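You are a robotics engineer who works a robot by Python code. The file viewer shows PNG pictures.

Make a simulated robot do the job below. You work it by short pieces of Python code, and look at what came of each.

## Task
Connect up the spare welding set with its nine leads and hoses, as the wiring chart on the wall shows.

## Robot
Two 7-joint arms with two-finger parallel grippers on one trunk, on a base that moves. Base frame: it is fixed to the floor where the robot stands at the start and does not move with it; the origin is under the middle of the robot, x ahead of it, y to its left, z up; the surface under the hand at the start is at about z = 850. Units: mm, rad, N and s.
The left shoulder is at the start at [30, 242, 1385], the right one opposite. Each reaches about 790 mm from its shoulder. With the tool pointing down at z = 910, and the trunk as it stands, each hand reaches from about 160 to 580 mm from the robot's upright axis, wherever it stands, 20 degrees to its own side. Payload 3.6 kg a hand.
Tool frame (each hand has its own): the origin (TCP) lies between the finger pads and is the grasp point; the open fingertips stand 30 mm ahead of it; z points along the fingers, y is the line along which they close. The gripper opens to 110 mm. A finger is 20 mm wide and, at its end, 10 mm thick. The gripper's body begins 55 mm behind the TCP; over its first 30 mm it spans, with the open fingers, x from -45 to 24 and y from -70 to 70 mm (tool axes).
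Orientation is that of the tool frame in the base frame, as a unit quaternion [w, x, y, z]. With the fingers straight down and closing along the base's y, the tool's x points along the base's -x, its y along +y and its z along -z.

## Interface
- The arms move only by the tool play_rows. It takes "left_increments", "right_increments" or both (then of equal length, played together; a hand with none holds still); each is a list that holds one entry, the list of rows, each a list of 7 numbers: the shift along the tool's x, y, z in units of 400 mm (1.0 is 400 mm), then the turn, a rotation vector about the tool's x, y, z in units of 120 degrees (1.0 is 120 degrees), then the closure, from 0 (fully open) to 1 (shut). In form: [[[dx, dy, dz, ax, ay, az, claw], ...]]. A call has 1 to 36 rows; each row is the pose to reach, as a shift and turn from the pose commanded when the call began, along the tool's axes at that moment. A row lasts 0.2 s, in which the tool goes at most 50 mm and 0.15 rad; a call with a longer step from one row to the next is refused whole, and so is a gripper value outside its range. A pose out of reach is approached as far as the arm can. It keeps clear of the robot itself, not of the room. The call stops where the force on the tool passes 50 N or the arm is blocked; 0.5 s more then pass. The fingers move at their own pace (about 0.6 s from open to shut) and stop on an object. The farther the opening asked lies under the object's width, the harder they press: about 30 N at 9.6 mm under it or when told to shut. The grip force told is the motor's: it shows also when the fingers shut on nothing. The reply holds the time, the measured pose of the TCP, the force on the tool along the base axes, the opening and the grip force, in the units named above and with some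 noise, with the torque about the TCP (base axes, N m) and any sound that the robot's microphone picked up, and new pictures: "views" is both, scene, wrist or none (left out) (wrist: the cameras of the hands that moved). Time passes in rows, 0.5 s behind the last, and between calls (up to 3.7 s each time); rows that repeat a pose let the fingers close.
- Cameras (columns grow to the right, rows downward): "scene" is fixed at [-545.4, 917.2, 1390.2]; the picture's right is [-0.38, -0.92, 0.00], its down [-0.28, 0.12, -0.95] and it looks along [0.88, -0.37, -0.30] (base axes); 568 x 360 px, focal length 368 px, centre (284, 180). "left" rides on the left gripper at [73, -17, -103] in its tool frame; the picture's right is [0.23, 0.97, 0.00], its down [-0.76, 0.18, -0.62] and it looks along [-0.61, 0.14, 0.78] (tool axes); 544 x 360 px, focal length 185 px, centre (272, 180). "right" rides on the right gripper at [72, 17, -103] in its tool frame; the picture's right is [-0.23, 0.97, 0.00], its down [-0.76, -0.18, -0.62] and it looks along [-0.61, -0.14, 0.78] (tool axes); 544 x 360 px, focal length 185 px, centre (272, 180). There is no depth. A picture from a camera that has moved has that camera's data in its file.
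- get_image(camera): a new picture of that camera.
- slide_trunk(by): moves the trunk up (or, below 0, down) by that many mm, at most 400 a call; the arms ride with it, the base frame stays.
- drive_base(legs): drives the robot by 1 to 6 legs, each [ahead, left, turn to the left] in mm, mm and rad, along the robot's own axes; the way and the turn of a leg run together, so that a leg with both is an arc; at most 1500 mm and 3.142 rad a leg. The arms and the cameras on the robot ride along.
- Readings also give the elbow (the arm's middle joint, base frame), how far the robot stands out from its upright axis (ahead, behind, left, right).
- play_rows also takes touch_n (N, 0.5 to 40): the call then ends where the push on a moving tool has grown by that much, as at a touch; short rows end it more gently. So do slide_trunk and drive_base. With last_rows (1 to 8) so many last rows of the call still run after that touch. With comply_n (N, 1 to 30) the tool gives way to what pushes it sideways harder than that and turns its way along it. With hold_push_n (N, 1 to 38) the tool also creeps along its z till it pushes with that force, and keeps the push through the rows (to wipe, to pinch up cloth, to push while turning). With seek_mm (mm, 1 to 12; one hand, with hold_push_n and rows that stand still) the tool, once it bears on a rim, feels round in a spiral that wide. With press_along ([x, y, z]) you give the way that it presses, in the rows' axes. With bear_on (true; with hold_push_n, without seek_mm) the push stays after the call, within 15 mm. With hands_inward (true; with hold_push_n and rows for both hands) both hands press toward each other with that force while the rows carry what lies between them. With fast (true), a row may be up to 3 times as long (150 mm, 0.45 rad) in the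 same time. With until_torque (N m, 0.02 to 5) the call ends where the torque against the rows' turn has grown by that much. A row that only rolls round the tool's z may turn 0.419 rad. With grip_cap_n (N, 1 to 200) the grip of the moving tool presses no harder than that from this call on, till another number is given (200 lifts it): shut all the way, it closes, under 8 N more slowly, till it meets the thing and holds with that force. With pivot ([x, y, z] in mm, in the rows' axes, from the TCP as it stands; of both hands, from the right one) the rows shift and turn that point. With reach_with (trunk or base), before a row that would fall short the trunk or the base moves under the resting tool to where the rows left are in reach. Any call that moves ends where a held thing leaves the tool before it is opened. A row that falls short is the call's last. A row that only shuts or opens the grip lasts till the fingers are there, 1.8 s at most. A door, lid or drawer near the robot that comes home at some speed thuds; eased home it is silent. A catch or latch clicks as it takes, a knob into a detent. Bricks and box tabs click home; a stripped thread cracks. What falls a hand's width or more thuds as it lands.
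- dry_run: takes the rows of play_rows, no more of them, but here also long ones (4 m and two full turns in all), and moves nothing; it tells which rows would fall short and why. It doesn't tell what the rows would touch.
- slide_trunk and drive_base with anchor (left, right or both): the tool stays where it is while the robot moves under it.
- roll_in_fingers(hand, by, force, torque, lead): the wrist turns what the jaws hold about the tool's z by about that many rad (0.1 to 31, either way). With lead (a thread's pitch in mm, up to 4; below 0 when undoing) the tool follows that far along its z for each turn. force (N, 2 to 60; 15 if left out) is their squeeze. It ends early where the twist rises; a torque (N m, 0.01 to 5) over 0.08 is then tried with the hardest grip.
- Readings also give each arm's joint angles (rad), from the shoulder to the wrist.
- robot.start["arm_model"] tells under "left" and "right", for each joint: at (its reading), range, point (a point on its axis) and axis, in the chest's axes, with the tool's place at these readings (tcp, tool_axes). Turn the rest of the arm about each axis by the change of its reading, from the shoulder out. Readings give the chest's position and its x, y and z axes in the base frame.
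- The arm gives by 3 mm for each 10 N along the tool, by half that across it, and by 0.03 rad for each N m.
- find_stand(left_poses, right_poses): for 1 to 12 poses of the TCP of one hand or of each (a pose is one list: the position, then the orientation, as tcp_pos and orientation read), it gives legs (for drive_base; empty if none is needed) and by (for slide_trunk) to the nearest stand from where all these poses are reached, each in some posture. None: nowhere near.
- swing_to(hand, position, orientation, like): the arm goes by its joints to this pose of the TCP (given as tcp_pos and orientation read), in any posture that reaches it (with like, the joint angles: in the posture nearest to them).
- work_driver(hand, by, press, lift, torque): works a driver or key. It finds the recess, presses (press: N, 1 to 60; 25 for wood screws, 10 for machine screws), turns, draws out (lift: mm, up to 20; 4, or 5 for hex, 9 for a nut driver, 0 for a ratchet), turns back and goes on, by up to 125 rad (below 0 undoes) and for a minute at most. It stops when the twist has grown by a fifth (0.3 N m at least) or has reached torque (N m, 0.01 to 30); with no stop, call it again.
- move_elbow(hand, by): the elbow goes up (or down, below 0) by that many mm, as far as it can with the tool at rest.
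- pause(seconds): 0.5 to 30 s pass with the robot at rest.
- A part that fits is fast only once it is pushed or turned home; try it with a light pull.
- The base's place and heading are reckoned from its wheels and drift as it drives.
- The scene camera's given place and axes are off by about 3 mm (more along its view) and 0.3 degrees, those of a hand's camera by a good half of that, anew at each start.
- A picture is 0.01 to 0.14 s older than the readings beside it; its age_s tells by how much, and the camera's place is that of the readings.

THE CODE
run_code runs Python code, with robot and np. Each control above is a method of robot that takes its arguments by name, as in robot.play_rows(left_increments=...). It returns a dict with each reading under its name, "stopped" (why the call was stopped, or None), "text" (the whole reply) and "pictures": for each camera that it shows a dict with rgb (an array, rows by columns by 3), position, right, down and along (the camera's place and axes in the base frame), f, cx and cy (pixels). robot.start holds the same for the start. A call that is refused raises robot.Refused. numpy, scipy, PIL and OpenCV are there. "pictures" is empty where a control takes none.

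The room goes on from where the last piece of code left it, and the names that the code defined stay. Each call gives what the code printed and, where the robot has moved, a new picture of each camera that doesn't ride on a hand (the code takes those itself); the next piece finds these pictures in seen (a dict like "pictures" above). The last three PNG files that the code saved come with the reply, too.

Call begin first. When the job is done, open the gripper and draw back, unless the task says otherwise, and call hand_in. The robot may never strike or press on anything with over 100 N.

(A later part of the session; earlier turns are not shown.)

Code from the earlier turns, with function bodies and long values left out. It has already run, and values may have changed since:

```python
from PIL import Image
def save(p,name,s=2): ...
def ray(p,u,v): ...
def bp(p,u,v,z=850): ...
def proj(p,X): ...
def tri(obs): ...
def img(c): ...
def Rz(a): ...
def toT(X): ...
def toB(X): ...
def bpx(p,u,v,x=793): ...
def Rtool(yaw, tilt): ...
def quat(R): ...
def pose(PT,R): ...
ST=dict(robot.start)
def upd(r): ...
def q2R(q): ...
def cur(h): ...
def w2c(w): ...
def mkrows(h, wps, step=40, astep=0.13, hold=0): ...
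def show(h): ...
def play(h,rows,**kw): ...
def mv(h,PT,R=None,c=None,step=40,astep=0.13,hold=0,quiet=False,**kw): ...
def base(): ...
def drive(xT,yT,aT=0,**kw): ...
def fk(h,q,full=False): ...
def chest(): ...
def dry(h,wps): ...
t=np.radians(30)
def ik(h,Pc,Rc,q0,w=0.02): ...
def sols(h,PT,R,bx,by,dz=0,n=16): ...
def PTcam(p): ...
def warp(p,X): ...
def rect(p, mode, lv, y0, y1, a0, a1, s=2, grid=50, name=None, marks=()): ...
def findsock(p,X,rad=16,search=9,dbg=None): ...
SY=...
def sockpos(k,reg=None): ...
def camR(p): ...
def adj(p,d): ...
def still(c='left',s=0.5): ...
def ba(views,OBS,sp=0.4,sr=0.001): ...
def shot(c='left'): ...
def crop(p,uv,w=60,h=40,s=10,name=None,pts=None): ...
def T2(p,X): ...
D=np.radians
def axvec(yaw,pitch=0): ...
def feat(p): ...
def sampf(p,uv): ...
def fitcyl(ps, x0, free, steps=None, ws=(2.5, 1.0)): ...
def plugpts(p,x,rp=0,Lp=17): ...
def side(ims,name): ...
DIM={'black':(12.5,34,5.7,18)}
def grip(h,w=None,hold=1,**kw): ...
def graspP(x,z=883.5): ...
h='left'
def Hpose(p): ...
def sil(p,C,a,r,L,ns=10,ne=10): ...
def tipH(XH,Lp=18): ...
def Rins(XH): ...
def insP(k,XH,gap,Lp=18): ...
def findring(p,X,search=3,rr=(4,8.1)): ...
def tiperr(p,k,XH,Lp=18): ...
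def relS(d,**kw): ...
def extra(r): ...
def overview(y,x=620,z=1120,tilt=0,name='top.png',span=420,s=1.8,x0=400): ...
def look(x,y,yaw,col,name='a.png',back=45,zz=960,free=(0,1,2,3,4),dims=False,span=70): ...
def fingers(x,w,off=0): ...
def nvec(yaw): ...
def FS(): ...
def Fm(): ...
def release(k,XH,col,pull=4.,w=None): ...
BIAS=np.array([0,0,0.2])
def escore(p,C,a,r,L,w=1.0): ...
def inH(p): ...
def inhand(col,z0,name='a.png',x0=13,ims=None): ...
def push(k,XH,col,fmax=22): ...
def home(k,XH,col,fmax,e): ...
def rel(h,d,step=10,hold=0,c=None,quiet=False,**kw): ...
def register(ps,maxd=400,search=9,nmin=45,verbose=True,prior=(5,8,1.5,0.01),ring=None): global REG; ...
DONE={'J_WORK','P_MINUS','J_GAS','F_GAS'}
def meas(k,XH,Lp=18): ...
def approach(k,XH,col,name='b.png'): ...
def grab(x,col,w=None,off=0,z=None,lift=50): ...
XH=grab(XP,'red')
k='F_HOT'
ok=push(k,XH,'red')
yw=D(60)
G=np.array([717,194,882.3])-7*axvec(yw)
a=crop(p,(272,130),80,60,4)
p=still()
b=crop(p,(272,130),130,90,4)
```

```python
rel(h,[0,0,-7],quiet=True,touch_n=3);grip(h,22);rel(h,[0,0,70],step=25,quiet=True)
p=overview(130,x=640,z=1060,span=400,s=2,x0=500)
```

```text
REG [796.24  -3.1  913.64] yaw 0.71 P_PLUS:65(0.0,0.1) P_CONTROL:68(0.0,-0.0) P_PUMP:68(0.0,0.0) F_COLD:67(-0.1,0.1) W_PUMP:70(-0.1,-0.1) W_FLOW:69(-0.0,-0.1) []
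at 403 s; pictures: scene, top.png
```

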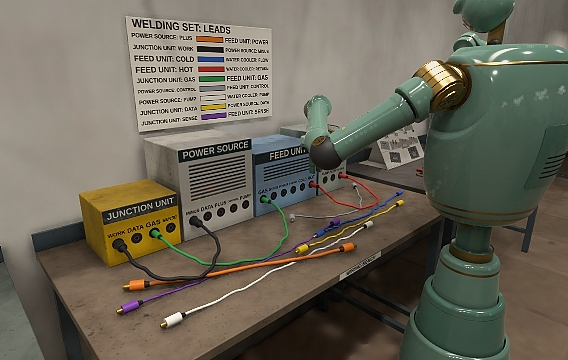

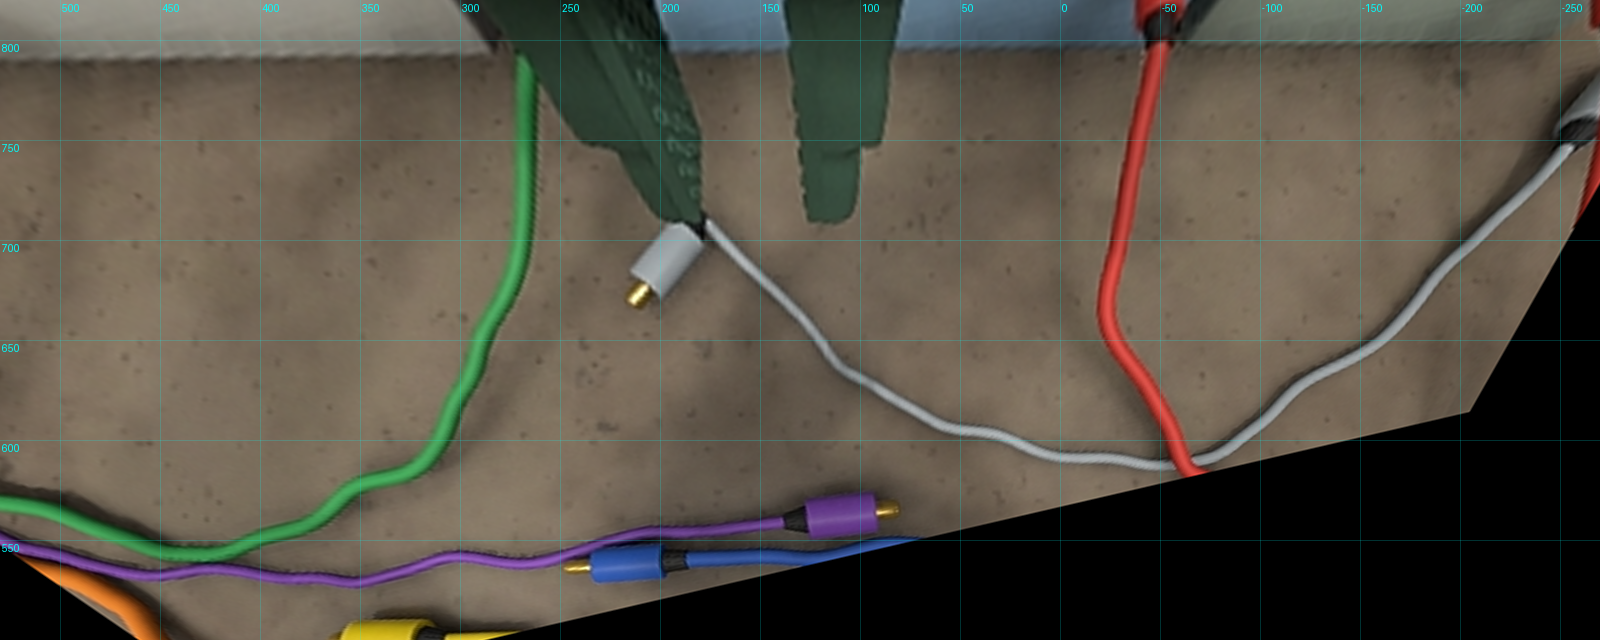

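```python
DIM['grey']=(10.5,34,4.5,16)
mv(h,[705,185,950],Rtool(D(-38),0),c=w2c(38),quiet=True);p=still()
x,sc=fitcyl([p],[690,197,860.5,D(142),0,10.5,34],[0,1,3],ws=(4,2,1));x,sc=fitcyl([p],x,[0,1,3,5],ws=(1,));print(x,np.degrees(x[3]),sc)
a=crop(p,proj(p,x[:3]),50,45,6,pts=plugpts(p,x,4.5,16),name='a.png')
yw=x[3]-np.pi
mv(h,[x[0],x[1],915],Rtool(yw,0),quiet=True)
r=mv(h,[x[0],x[1],884],Rtool(yw,0),step=6,touch_n=3)
if not r['stopped']:
    grip(h,None,hold=2);show(h)
    rel(h,[0,0,8],quiet=True)
    mv(h,[675,190,892],Rtool(D(-115),0),astep=0.08)
    rel(h,[0,0,-8],step=3,touch_n=3);grip(h,34);rel(h,[0,0,80],step=25,quiet=True)
    p=overview(130,x=650,z=1060,span=400,s=2,x0=500)
```

```text
[689.71 195.59 860.5    2.45   0.     9.16  34.  ] 140.21639806444313 4.411556720733643
left T [689.75 193.77 884.4 ] yaw -40.0 tilt 0.6 F [ 0.11  0.6  -0.3 ] w 37.7 gf 0.0 stop None
left T [689.44 194.41 884.8 ] yaw -40.0 tilt 0.7 F [-0.61  1.28  0.3 ] w 19.5 gf 30.1 stop None
left T [675.06 190.06 892.9 ] yaw -115.1 tilt 0.3 F [ 0.59 -0.42 -0.2 ] w 19.5 gf 30.3 stop None
left T [676.43 188.83 885.4 ] yaw -115.0 tilt 0.3 F [ 0.75 -0.27  1.6 ] w 19.5 gf 29.7 stop stopped in row 3 (left hand): the force on the tool changed by as much as was asked; the commanded pose now lies on the row's line, as far along as the tool got
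REG [795.8   -3.03 913.87] yaw 0.69 P_PLUS:68(0.2,0.2) P_CONTROL:65(0.1,0.1) P_PUMP:66(0.1,0.1) F_SENSE:69(-0.3,-0.1) F_POWER:69(-0.2,0.1) F_COLD:72(-0.2,0.1) W_PUMP:71(-0.1,-0.2) W_FLOW:69(0.0,-0.2) []
at 420 s; pictures: scene, a.png, top.png
```

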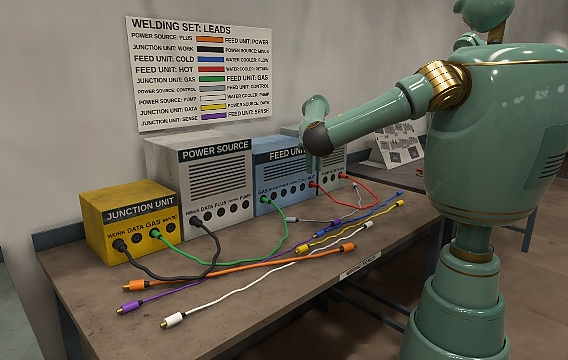

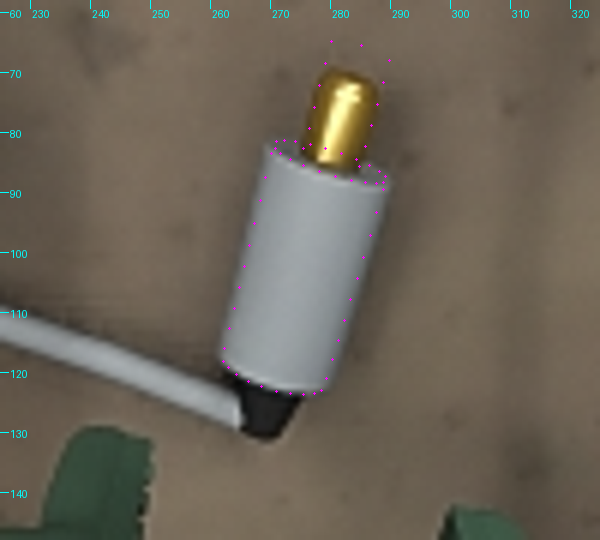

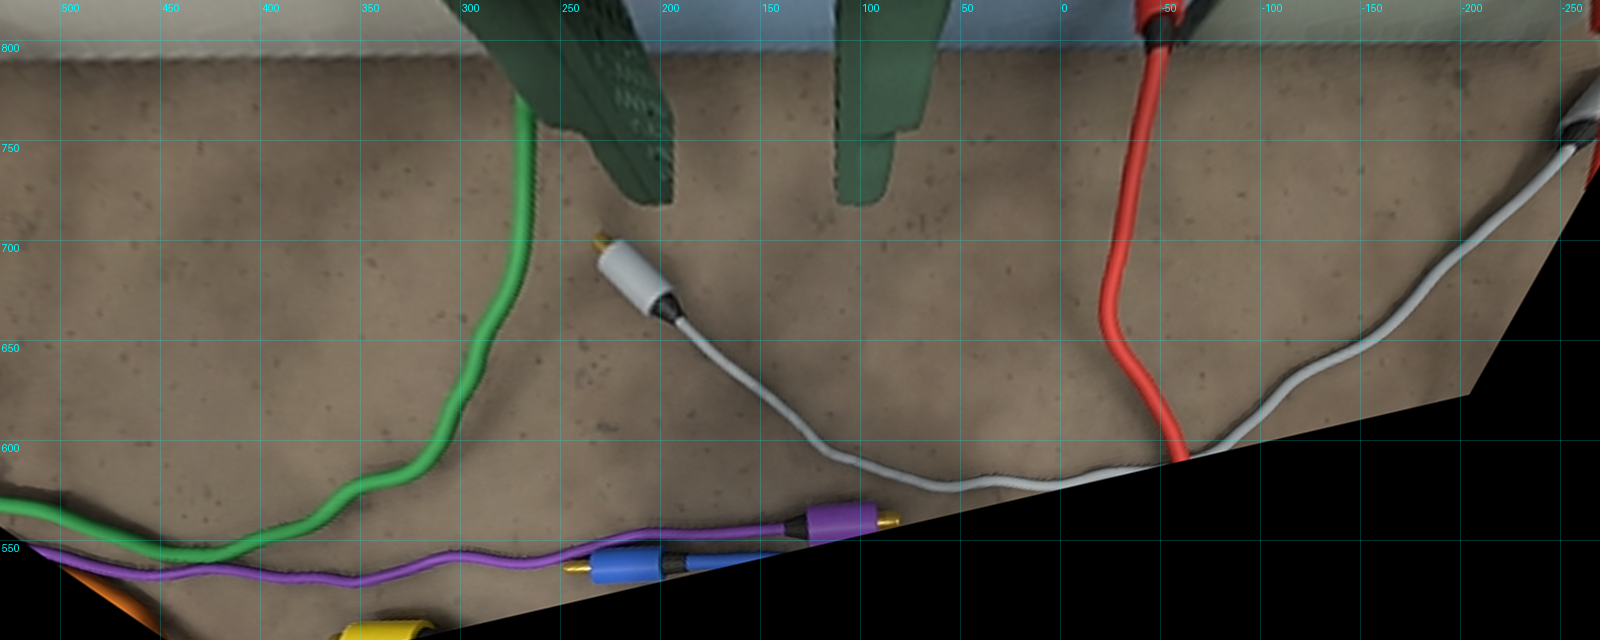

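```python
DIM['grey']=(10,34,4.5,16)
XP=look(682,214,D(45),'grey',free=(0,1,2,3,4),dims=True,back=25,zz=975)
```

```text
plug [677.9  211.21 862.43] yaw,pitch [44.73  5.49] r,L [ 8.81 33.09] sc 3.99 flat fit [677.42 211.28 860.  ] 44.91218739939845 q [0.501, 0.845, -0.876, 1.751, 0.918, -1.789, 2.227]
at 425 s; pictures: scene, a.png
```

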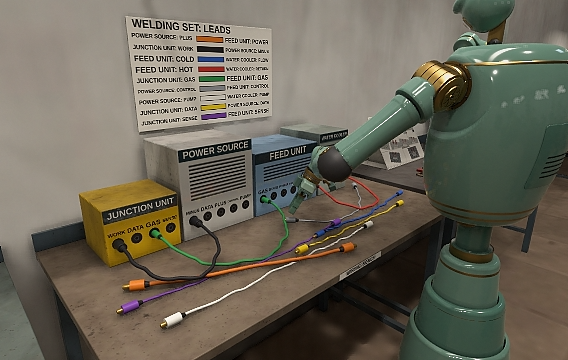

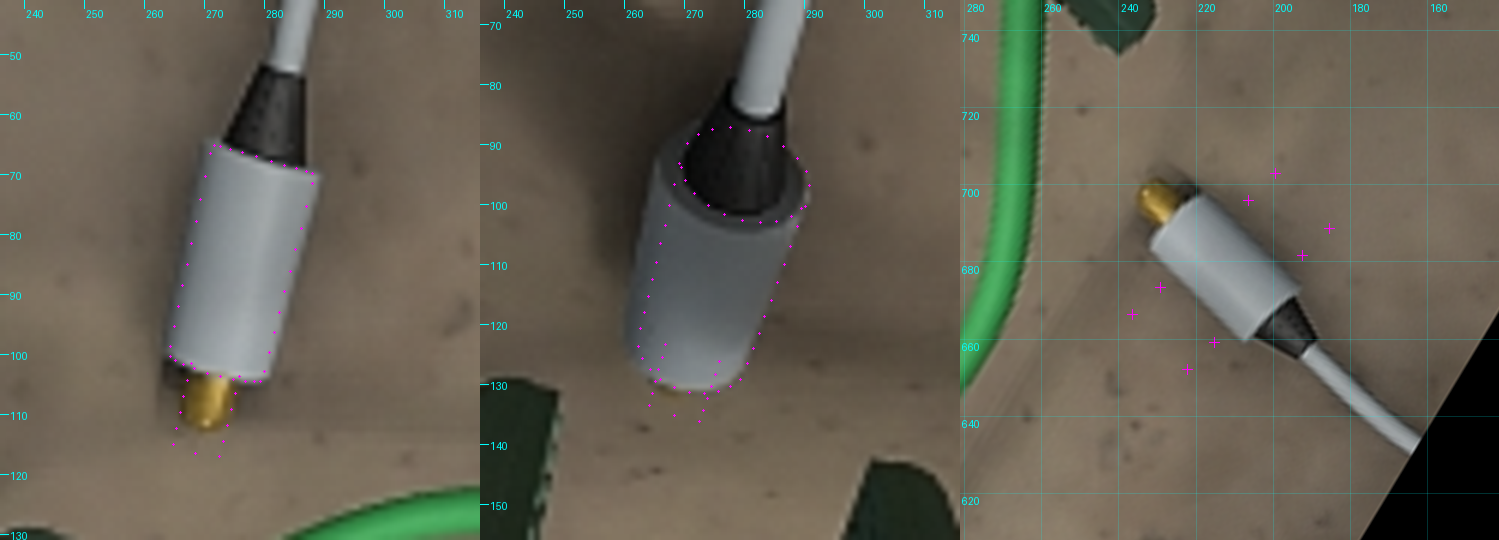

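```python
DIM['grey']=(10,34,4.6,12)
XP=np.array([677.4,211.3,860,D(44.9),0,10,34])
XH=grab(XP,'grey',lift=60)
```

```text
left T [667.05 201.28 883.9 ] yaw 45.1 tilt 30.4 F [ 0.65 -0.55 -0.4 ] w 19.2 gf 30.5 stop None
z 884.2 883.9 883.4
inhand [ 14.93   1.4  -23.64] 2.92 free [ 15.02   1.4  -23.64] pitch 0.6 2.94 w 19.1
left T [667.04 200.96 943.2 ] yaw 45.2 tilt 30.3 F [ 0.05 -0.76 -0.6 ] w 19.1 gf 30.4 stop None
inhand [ 14.66   1.4  -23.64] 3.53 free [ 14.58   1.4  -23.64] pitch 0.7 3.58 w 19.1
at 430 s; pictures: scene, b.png
```

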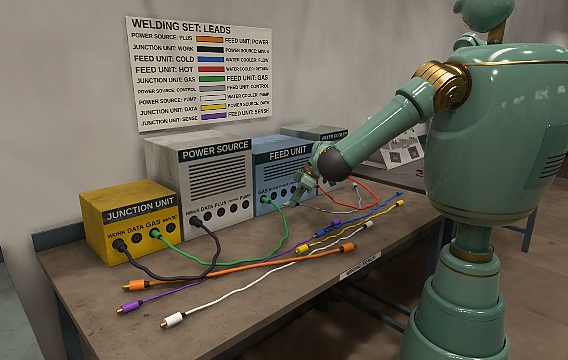

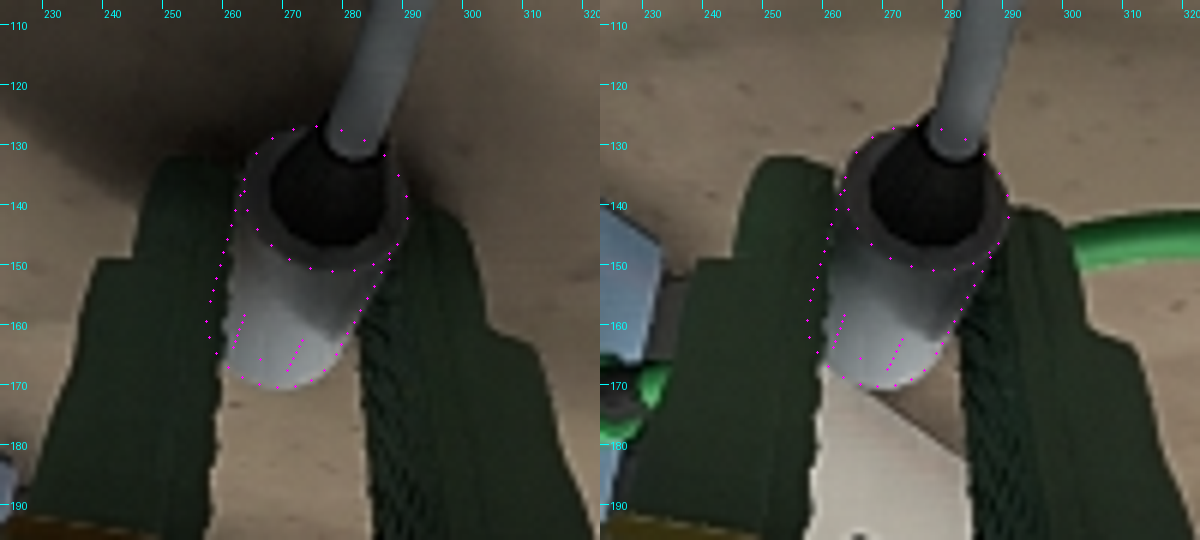

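```python
mv(h,[680,230,1000],Rtool(D(70),t),step=20,quiet=True)
mv(h,[680,330,1000],Rtool(D(75),t),step=15)
p=shot('scene');a=rect(p,'z',858,-420,700,480,820,s=1.4)
r=drive(175,70,0,anchor='left');show(h)
mv(h,[670,520,1000],Rtool(D(80),t),step=15)
p=shot('scene');b=rect(p,'z',858,-420,700,480,820,s=1.4)
o=Image.new('RGB',(a.width,a.height*2));o.paste(a,(0,0));o.paste(b,(0,a.height));o.save('top.png')
```

```text
left T [ 679.87  331.25 1001.4 ] yaw 75.0 tilt 29.7 F [-0.14 -0.69  0.  ] w 19.1 gf 29.4 stop None
base [174.65  72.88  -0.  ] None
left T [ 680.43  332.22 1001.1 ] yaw 74.6 tilt 29.9 F [ 0.26  0.12 -0.6 ] w 19.1 gf 30.2 stop None
left T [670.46 519.17 999.3 ] yaw 80.0 tilt 29.9 F [ 0.3  -0.64 -0.6 ] w 19.1 gf 29.8 stop None
at 443 s; pictures: scene, top.png
```

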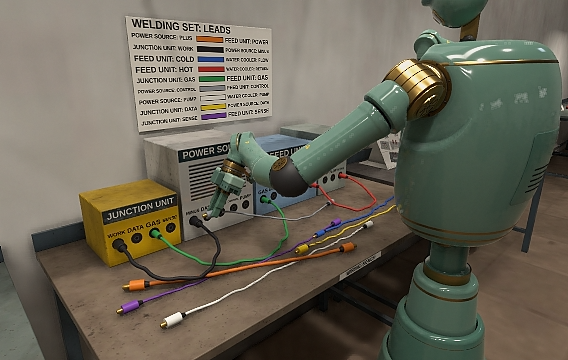

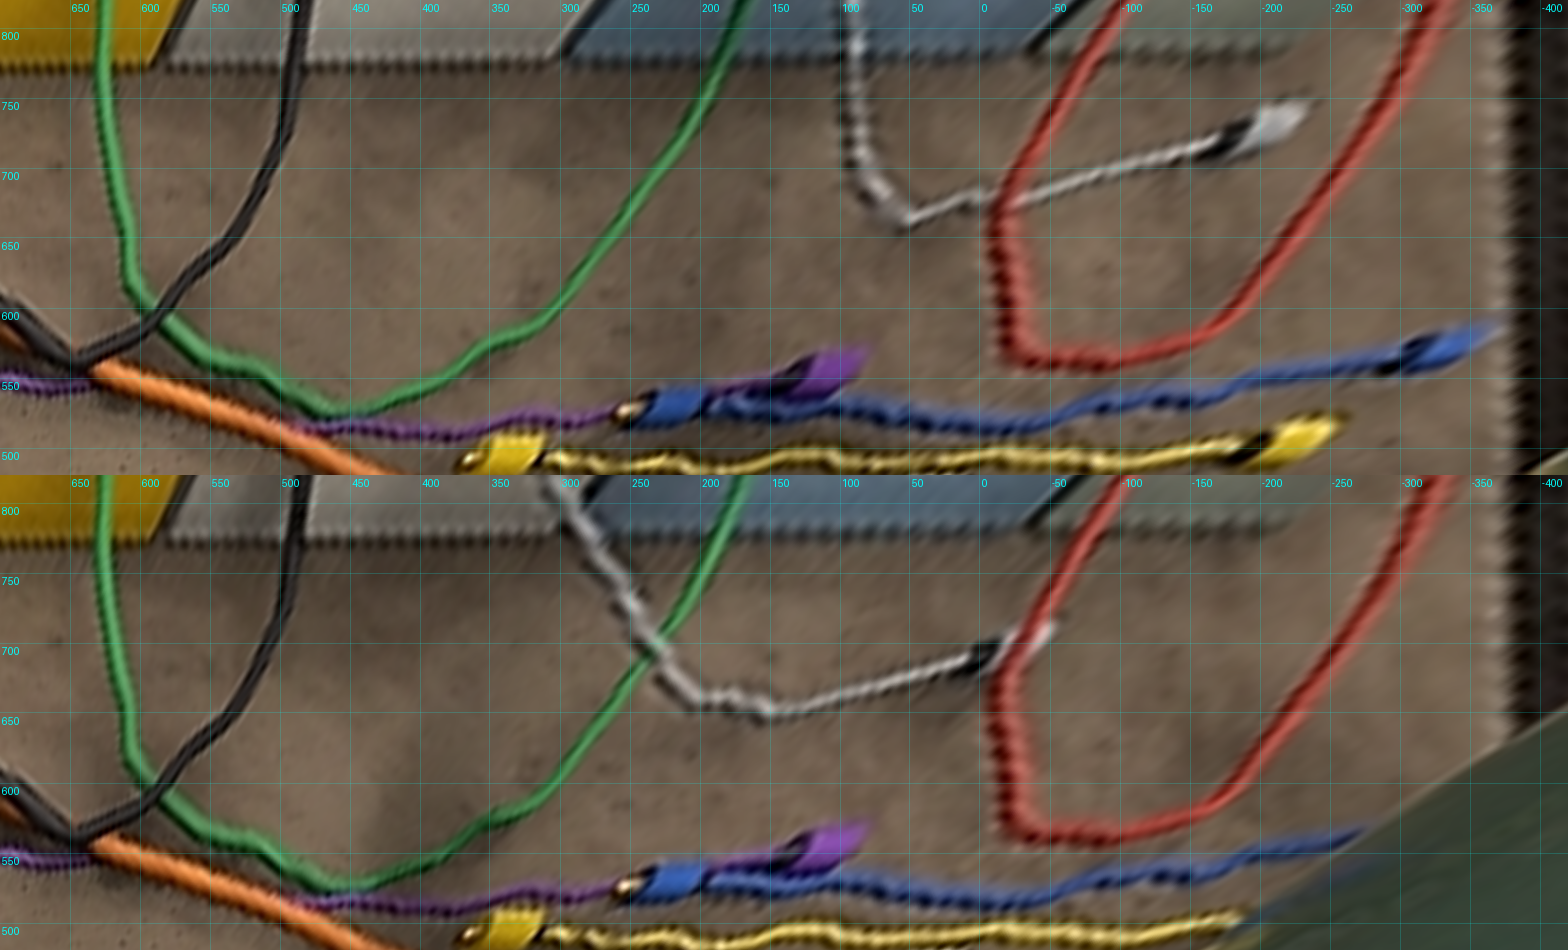

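```python
mv(h,[630,590,1030],Rtool(D(80),t),step=15,quiet=True)
mv(h,[560,610,1130],Rtool(D(75),t),step=15)
p=shot('scene');a=rect(p,'z',858,-420,700,480,820,s=1.4)
mv(h,[560,440,1080],Rtool(D(30),t),step=25,quiet=True)
mv(h,[640,385,980],Rtool(D(0),t),step=25,quiet=True)
k='P_CONTROL'
p=approach(k,XH,'grey')
p=shot('scene');b=rect(p,'z',858,-420,700,480,820,s=1.4)
o=Image.new('RGB',(a.width,a.height*2));o.paste(a,(0,0));o.paste(b,(0,a.height));o.save('top.png')
```

```text
left T [ 559.4   608.47 1130.9 ] yaw 74.9 tilt 30.1 F [ 0.19 -0.07 -0.2 ] w 19.1 gf 29.7 stop None
REG [798.19  -3.06 915.54] yaw 0.43 J_SENSE:72(-0.4,-0.3) P_DATA:72(-0.1,-0.2) P_PUMP:69(-0.1,-0.1) F_SENSE:72(-0.2,0.0) F_POWER:72(-0.2,0.1) [array([-0.3 , -0.03])]
REG [798.32  -2.15 914.31] yaw 0.33 J_SENSE:71(-0.7,0.1) P_DATA:72(-0.8,0.0) P_PUMP:72(-0.8,-0.2) F_SENSE:72(-0.7,-0.4) [array([-0.66, -1.34])]
ring [0.8 1.4] 4.0 25.8 tip [14.46  0.48 -1.08] [ 0.43 -0.11]
left T [739.21 372.41 938.1 ] yaw 0.7 tilt 29.9 F [ 0.14 -0.79 -0.8 ] w 19.1 gf 30.0 stop None
inhand now [ 15.11   1.4  -23.64] 1.2 3.89
at 454 s; pictures: scene, b.png, top.png
```

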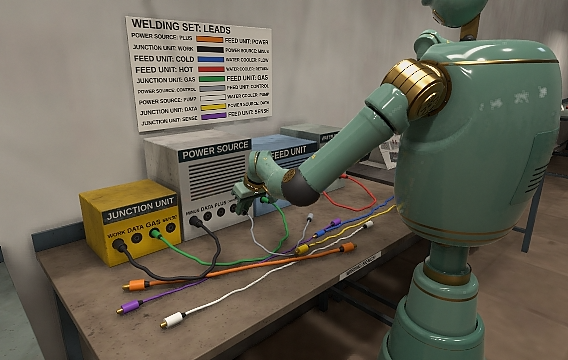

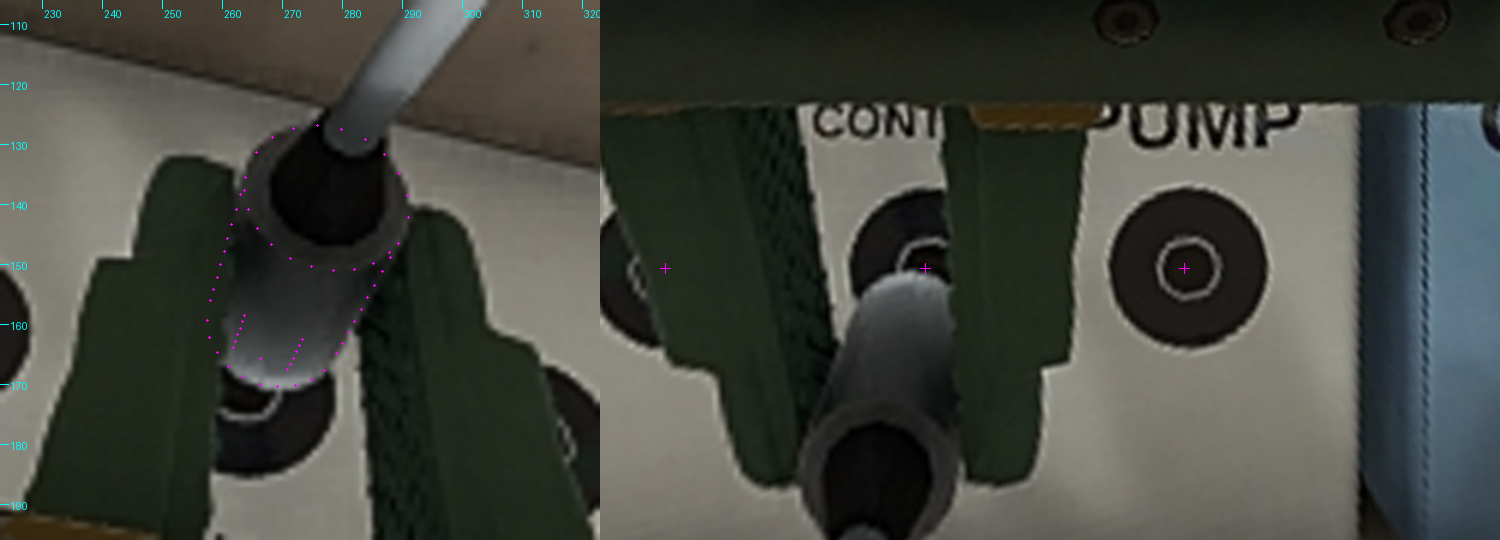

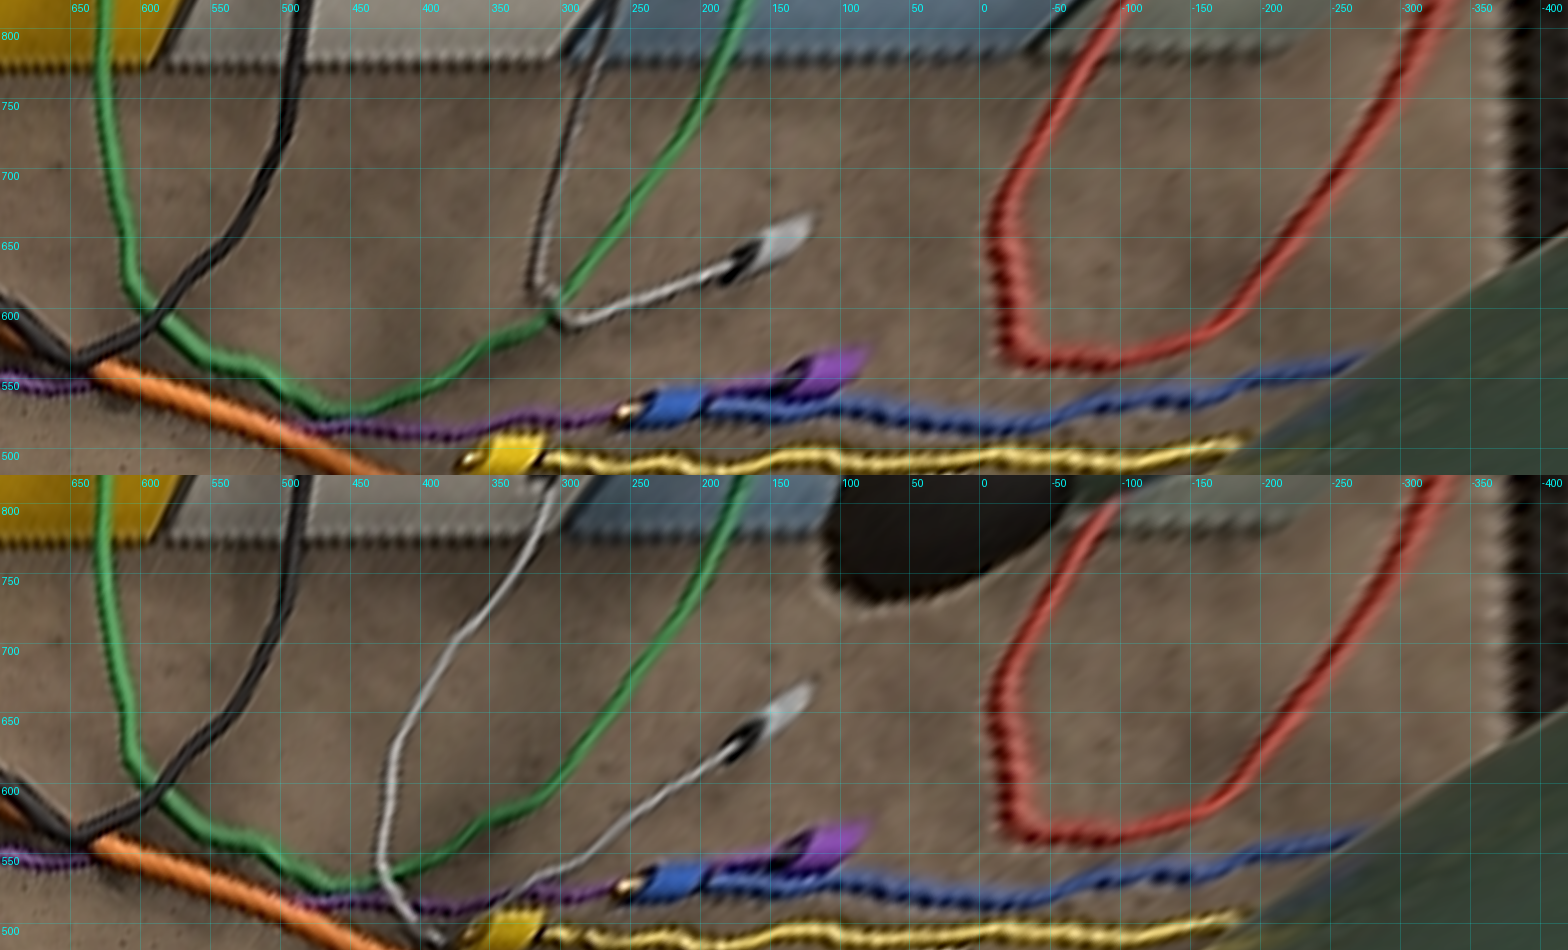

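```python
RING={j:6.0 for j in SY}
RING.update({j:7.0 for j in['J_WORK','P_MINUS','P_PLUS','F_POWER']});RING.update({j:4.4 for j in['J_GAS','F_GAS','F_COLD','F_HOT','W_FLOW','W_RETURN']})
findring0=findring
def findring(p,X,search=2.4):
    j=min(SY,key=lambda j:abs(sockpos(j)[1]-X[1]));return findring0(p,X,search,rr=(RING[j]-.25,RING[j]+.26))
p=still();register([p],search=3,prior=(2,2,1.5,0.004),ring=k);print(findring(p,sockpos(k)),tiperr(p,k,XH,12),toT(ST['left_elbow']),ST['left_joint angles'])
XH[0]=14.8;XH[4]=D(0.7)
def push(k,XH,col,fmax=22):
    r_,L,rp,Lp=DIM[col]
    p,e=meas(k,XH,Lp);e=e-BIAS
    relS([e[0]-3,e[1],e[2]],step=4,hold=2,quiet=True);F0=Fm();p,e=meas(k,XH,Lp);print('at mouth',e,F0);e=e-BIAS
    if np.hypot(e[1],e[2])>0.5:
        relS([0,e[1],e[2]],step=4,hold=2,quiet=True);F0=Fm();p,e=meas(k,XH,Lp);print('at mouth',e,F0);e=e-BIAS
    r=relS([e[0]+8,0,0],step=1.5,hold=2,touch_n=8,quiet=True);F=Fm();p,e=meas(k,XH,Lp);print('entered',e,F,[s[:30] for s in extra(r)])
    sn=any('snap' in s for s in extra(r))
    if e[0]>-4.0: print('NOT ENTERED');return False
    d=F-F0;lat=np.clip(np.array([0,d[1],d[2]])/7,-1.0,1.0)
    if np.linalg.norm(lat)>0.3: relS(lat,hold=1,quiet=True)
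    return home(k,XH,col,fmax,e) or sn
ok=push(k,XH,'grey');print(ok)
if ok:
    p=release(k,XH,'grey');DONE.add(k);save(p,'left.png')
    p=overview(230,x=600,z=1100,span=420,s=1.9,x0=440)
```

```text
REG [798.37  -2.79 914.16] yaw 0.46 J_SENSE:70(-0.1,0.3) P_DATA:72(-0.3,0.2) P_PUMP:72(-0.2,-0.1) F_SENSE:72(-0.2,-0.2) [array([-0.05, -0.01])]
(array([0., 0.]), np.float64(5.75), np.float32(20.671246)) (array([14.63, -0.21, -1.24]), array([ 0.3 , -0.12])) [ 376.6   471.22 1120.7 ] [0.593, 0.588, -0.651, 1.421, 0.897, -1.323, 0.866]
at mouth [2.45 0.27 0.46] [ 0.11  0.32 -0.27]
entered [-6.39 -0.23  0.59] [-3.62 -0.44 -0.71] []
pushed [-12.85  -0.11   0.57] [-18.78  -0.28   3.14] ['heard: snap']
True
pull test [-12.87  -0.12   0.21] [3.22 1.1  1.06] []
[]
left T [ 703.31  371.97 1017.6 ] yaw 0.8 tilt 29.9 F [-0.05  0.76 -0.3 ] w 29.3 gf 0.1 stop None
REG [798.59  -2.43 913.23] yaw 0.46 P_DATA:64(0.0,0.2) F_POWER:62(-0.1,-0.1) F_CONTROL:61(-0.1,-0.2) F_COLD:68(0.0,-0.0) []
at 473 s; pictures: scene, left.png, top.png
```

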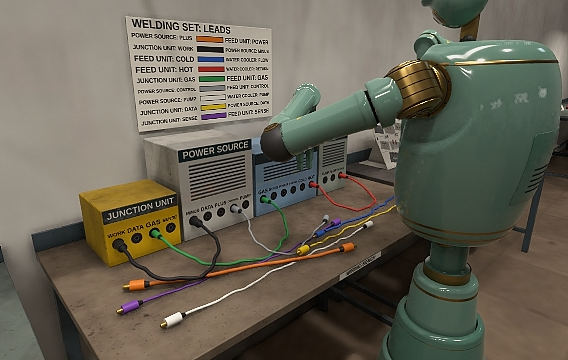

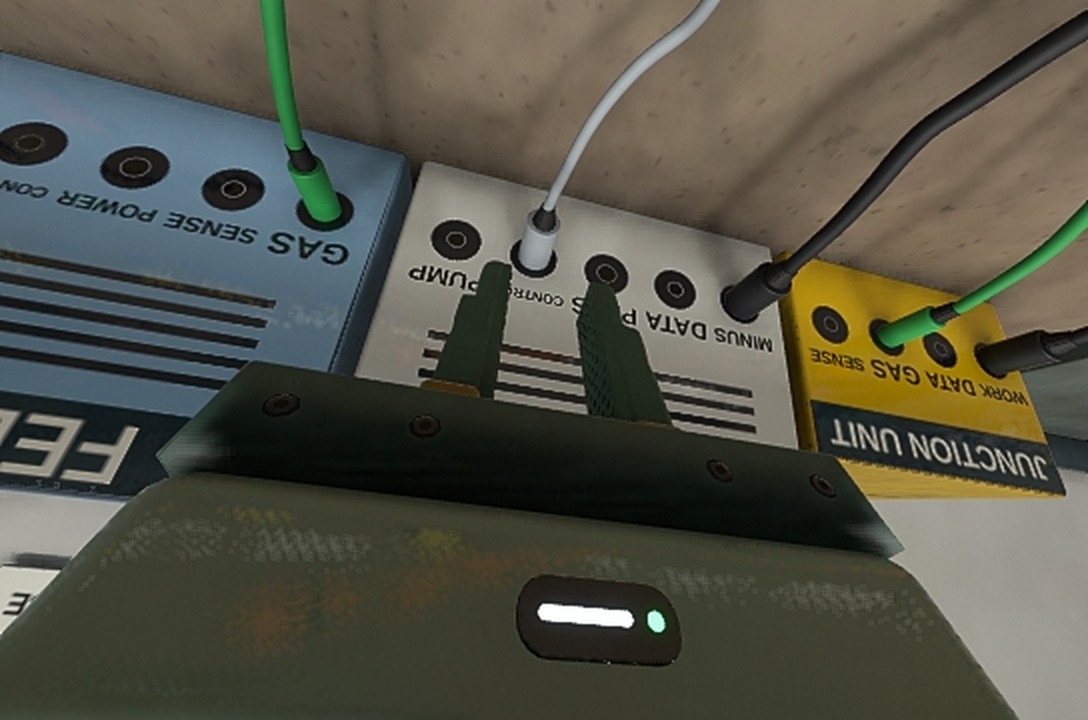

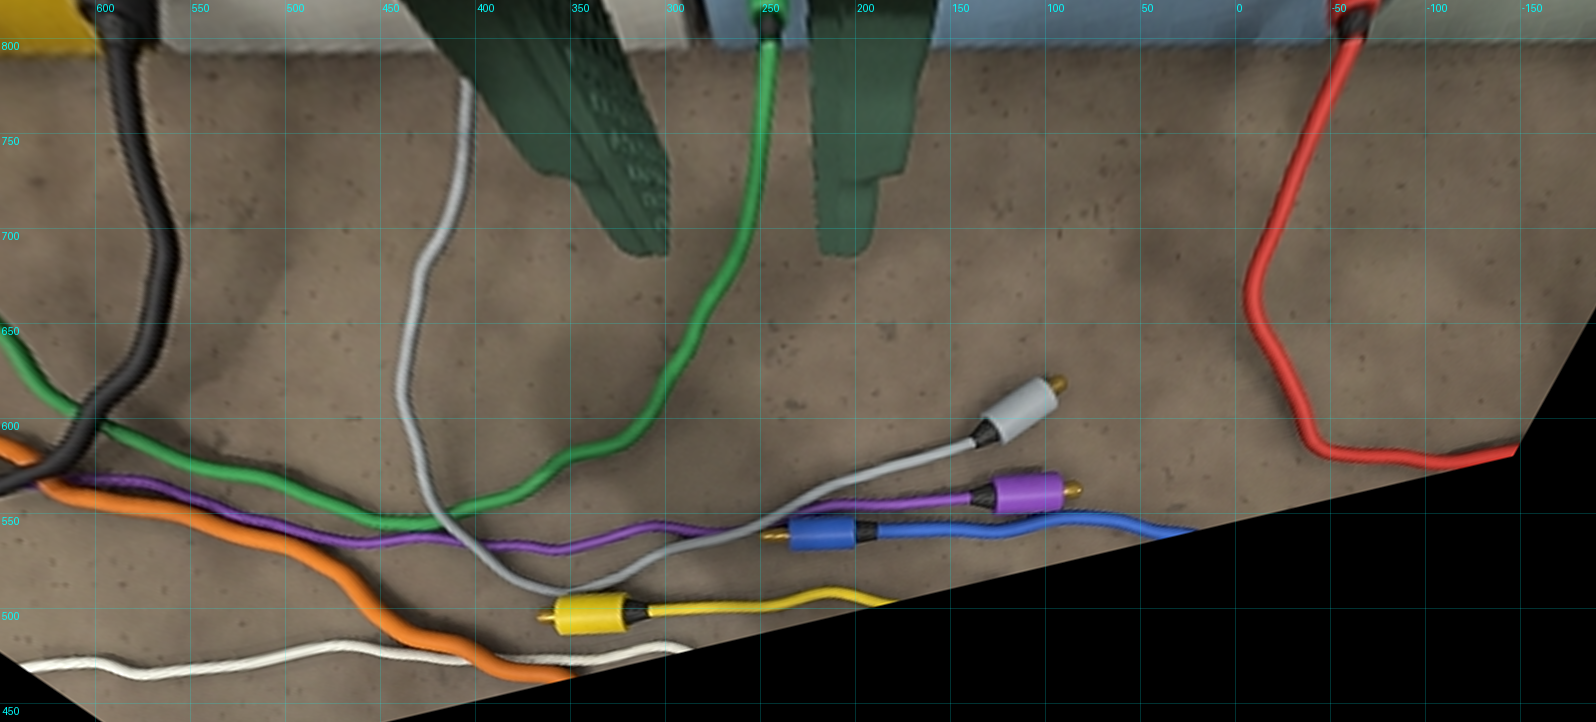

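```python
drive(175,-30,0,anchor='left')
XP=look(604,112,D(-55),'grey',free=(0,1,3))
XH=grab(XP,'grey',lift=60)
k='F_CONTROL'
mv(h,[660,100,975],Rtool(D(-20),t),quiet=True)
p=approach(k,XH,'grey',name='c.png')
```

```text
base [178.29 -33.96  -0.  ] None
plug [604.03 110.5  860.  ] yaw,pitch [-55.9   0. ] r,L [10. 34.] sc 3.96 flat fit [603.78 110.31 860.  ] -56.26283844107131 q [0.253, 0.522, -0.541, 1.841, 1.175, -1.475, 0.03]
left T [594.33 122.64 883.5 ] yaw -56.1 tilt 30.2 F [0.16 0.16 0.1 ] w 19.1 gf 29.8 stop None
z 883.7 883.5 882.0
inhand [ 16.28   1.4  -23.04] 3.07 free [ 16.16   1.4  -23.04] pitch 0.9 3.14 w 19.1
left T [595.15 122.57 942.9 ] yaw -56.1 tilt 30.1 F [-0.52  0.93  0.3 ] w 19.1 gf 30.2 stop None
inhand [ 15.84   1.4  -23.04] 3.47 free [ 16.13   1.4  -23.04] pitch 0.8 3.49 w 19.1
REG [797.07  -4.62 914.18] yaw 0.55 P_PUMP:72(-0.2,-0.1) F_SENSE:72(-0.2,-0.1) F_COLD:72(-0.1,-0.0) W_PUMP:72(-0.2,0.0) W_FLOW:63(-0.2,0.0) [array([-0.19, -0.02])]
REG [798.87  -5.38 913.72] yaw 0.47 P_PUMP:72(-0.2,-0.5) F_SENSE:72(-0.2,-0.3) F_COLD:72(-0.0,-0.1) W_PUMP:72(-0.2,0.1) [array([-0.15, -0.1 ])]
ring [0.2 0. ] 5.75 29.4 tip [15.42  0.82  0.28] [0.23 0.1 ]
left T [740.75  79.28 936.9 ] yaw 0.8 tilt 30.2 F [-0.39 -0.5  -1.  ] w 19.1 gf 29.8 stop None
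inhand now [ 16.5    1.4  -23.04] 1.2 4.09
at 492 s; pictures: scene, a.png, b.png, c.png
```

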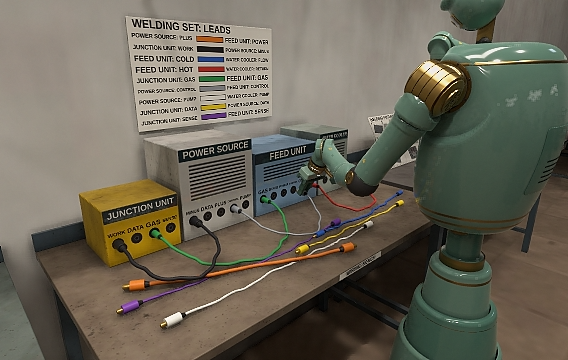

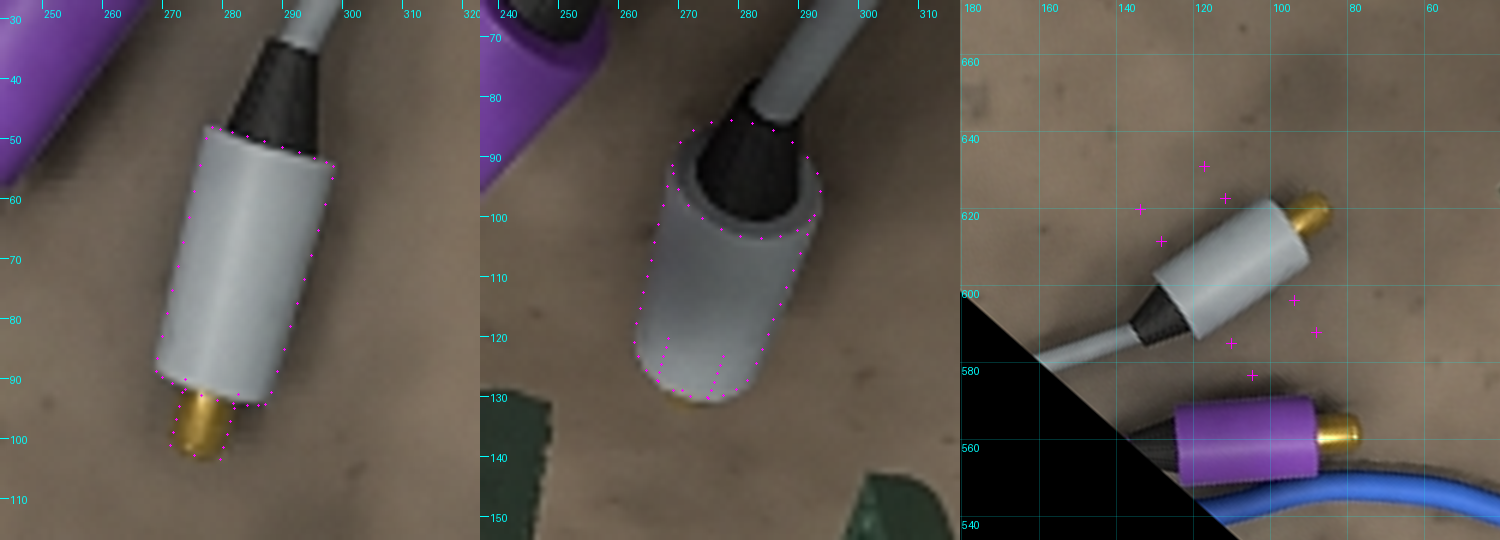

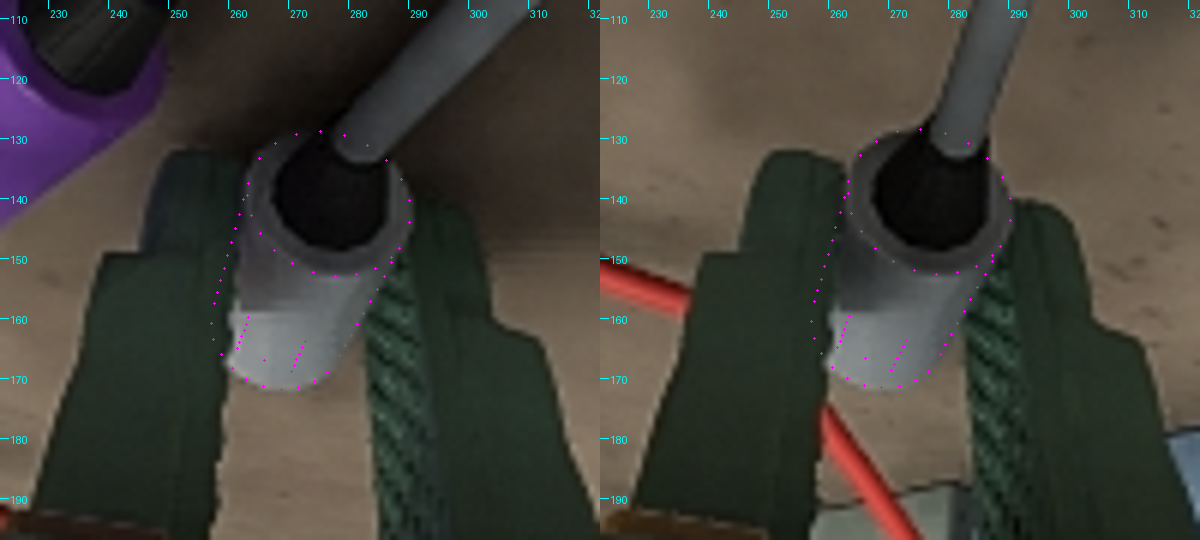

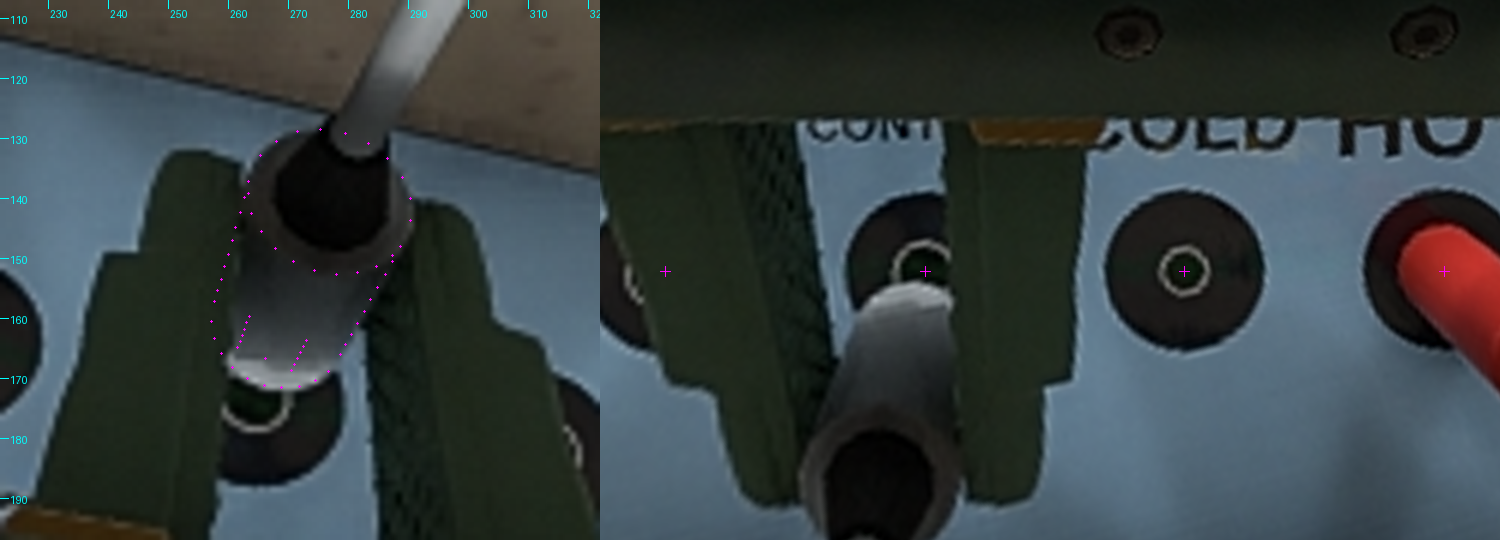

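```python
XH[0]=16.2;XH[4]=D(0.8)
ok=push(k,XH,'grey');print(ok)
if ok:
    p=release(k,XH,'grey');DONE.add(k);save(p,'left.png')
    p=overview(160,x=540,z=1200,tilt=-10,span=560,s=1.4,x0=340);print(ST['left_joint angles'])
```

```text
at mouth [2.97 0.18 0.39] [-0.02 -0.05 -0.43]
entered [-6.23 -0.2  -0.11] [-2.83  0.15  1.35] []
pushed [-17.96  -0.16   0.72] [-8.35 -0.24 -0.08] []
pushed [-20.34  -0.13   0.94] [-13.78   2.28   0.74] ['heard: snap']
True
pull test [-20.17  -0.18   0.69] [ 2.76 -0.07 -0.19] []
[]
left T [ 709.8    79.95 1016.3 ] yaw 0.5 tilt 29.9 F [ 0.69 -0.46  0.3 ] w 29.5 gf 0.1 stop None
no sockets
[1.792, 0.829, -1.621, 2.04, 2.55, -2.025, 1.89]
at 513 s; pictures: scene, left.png, top.png
```

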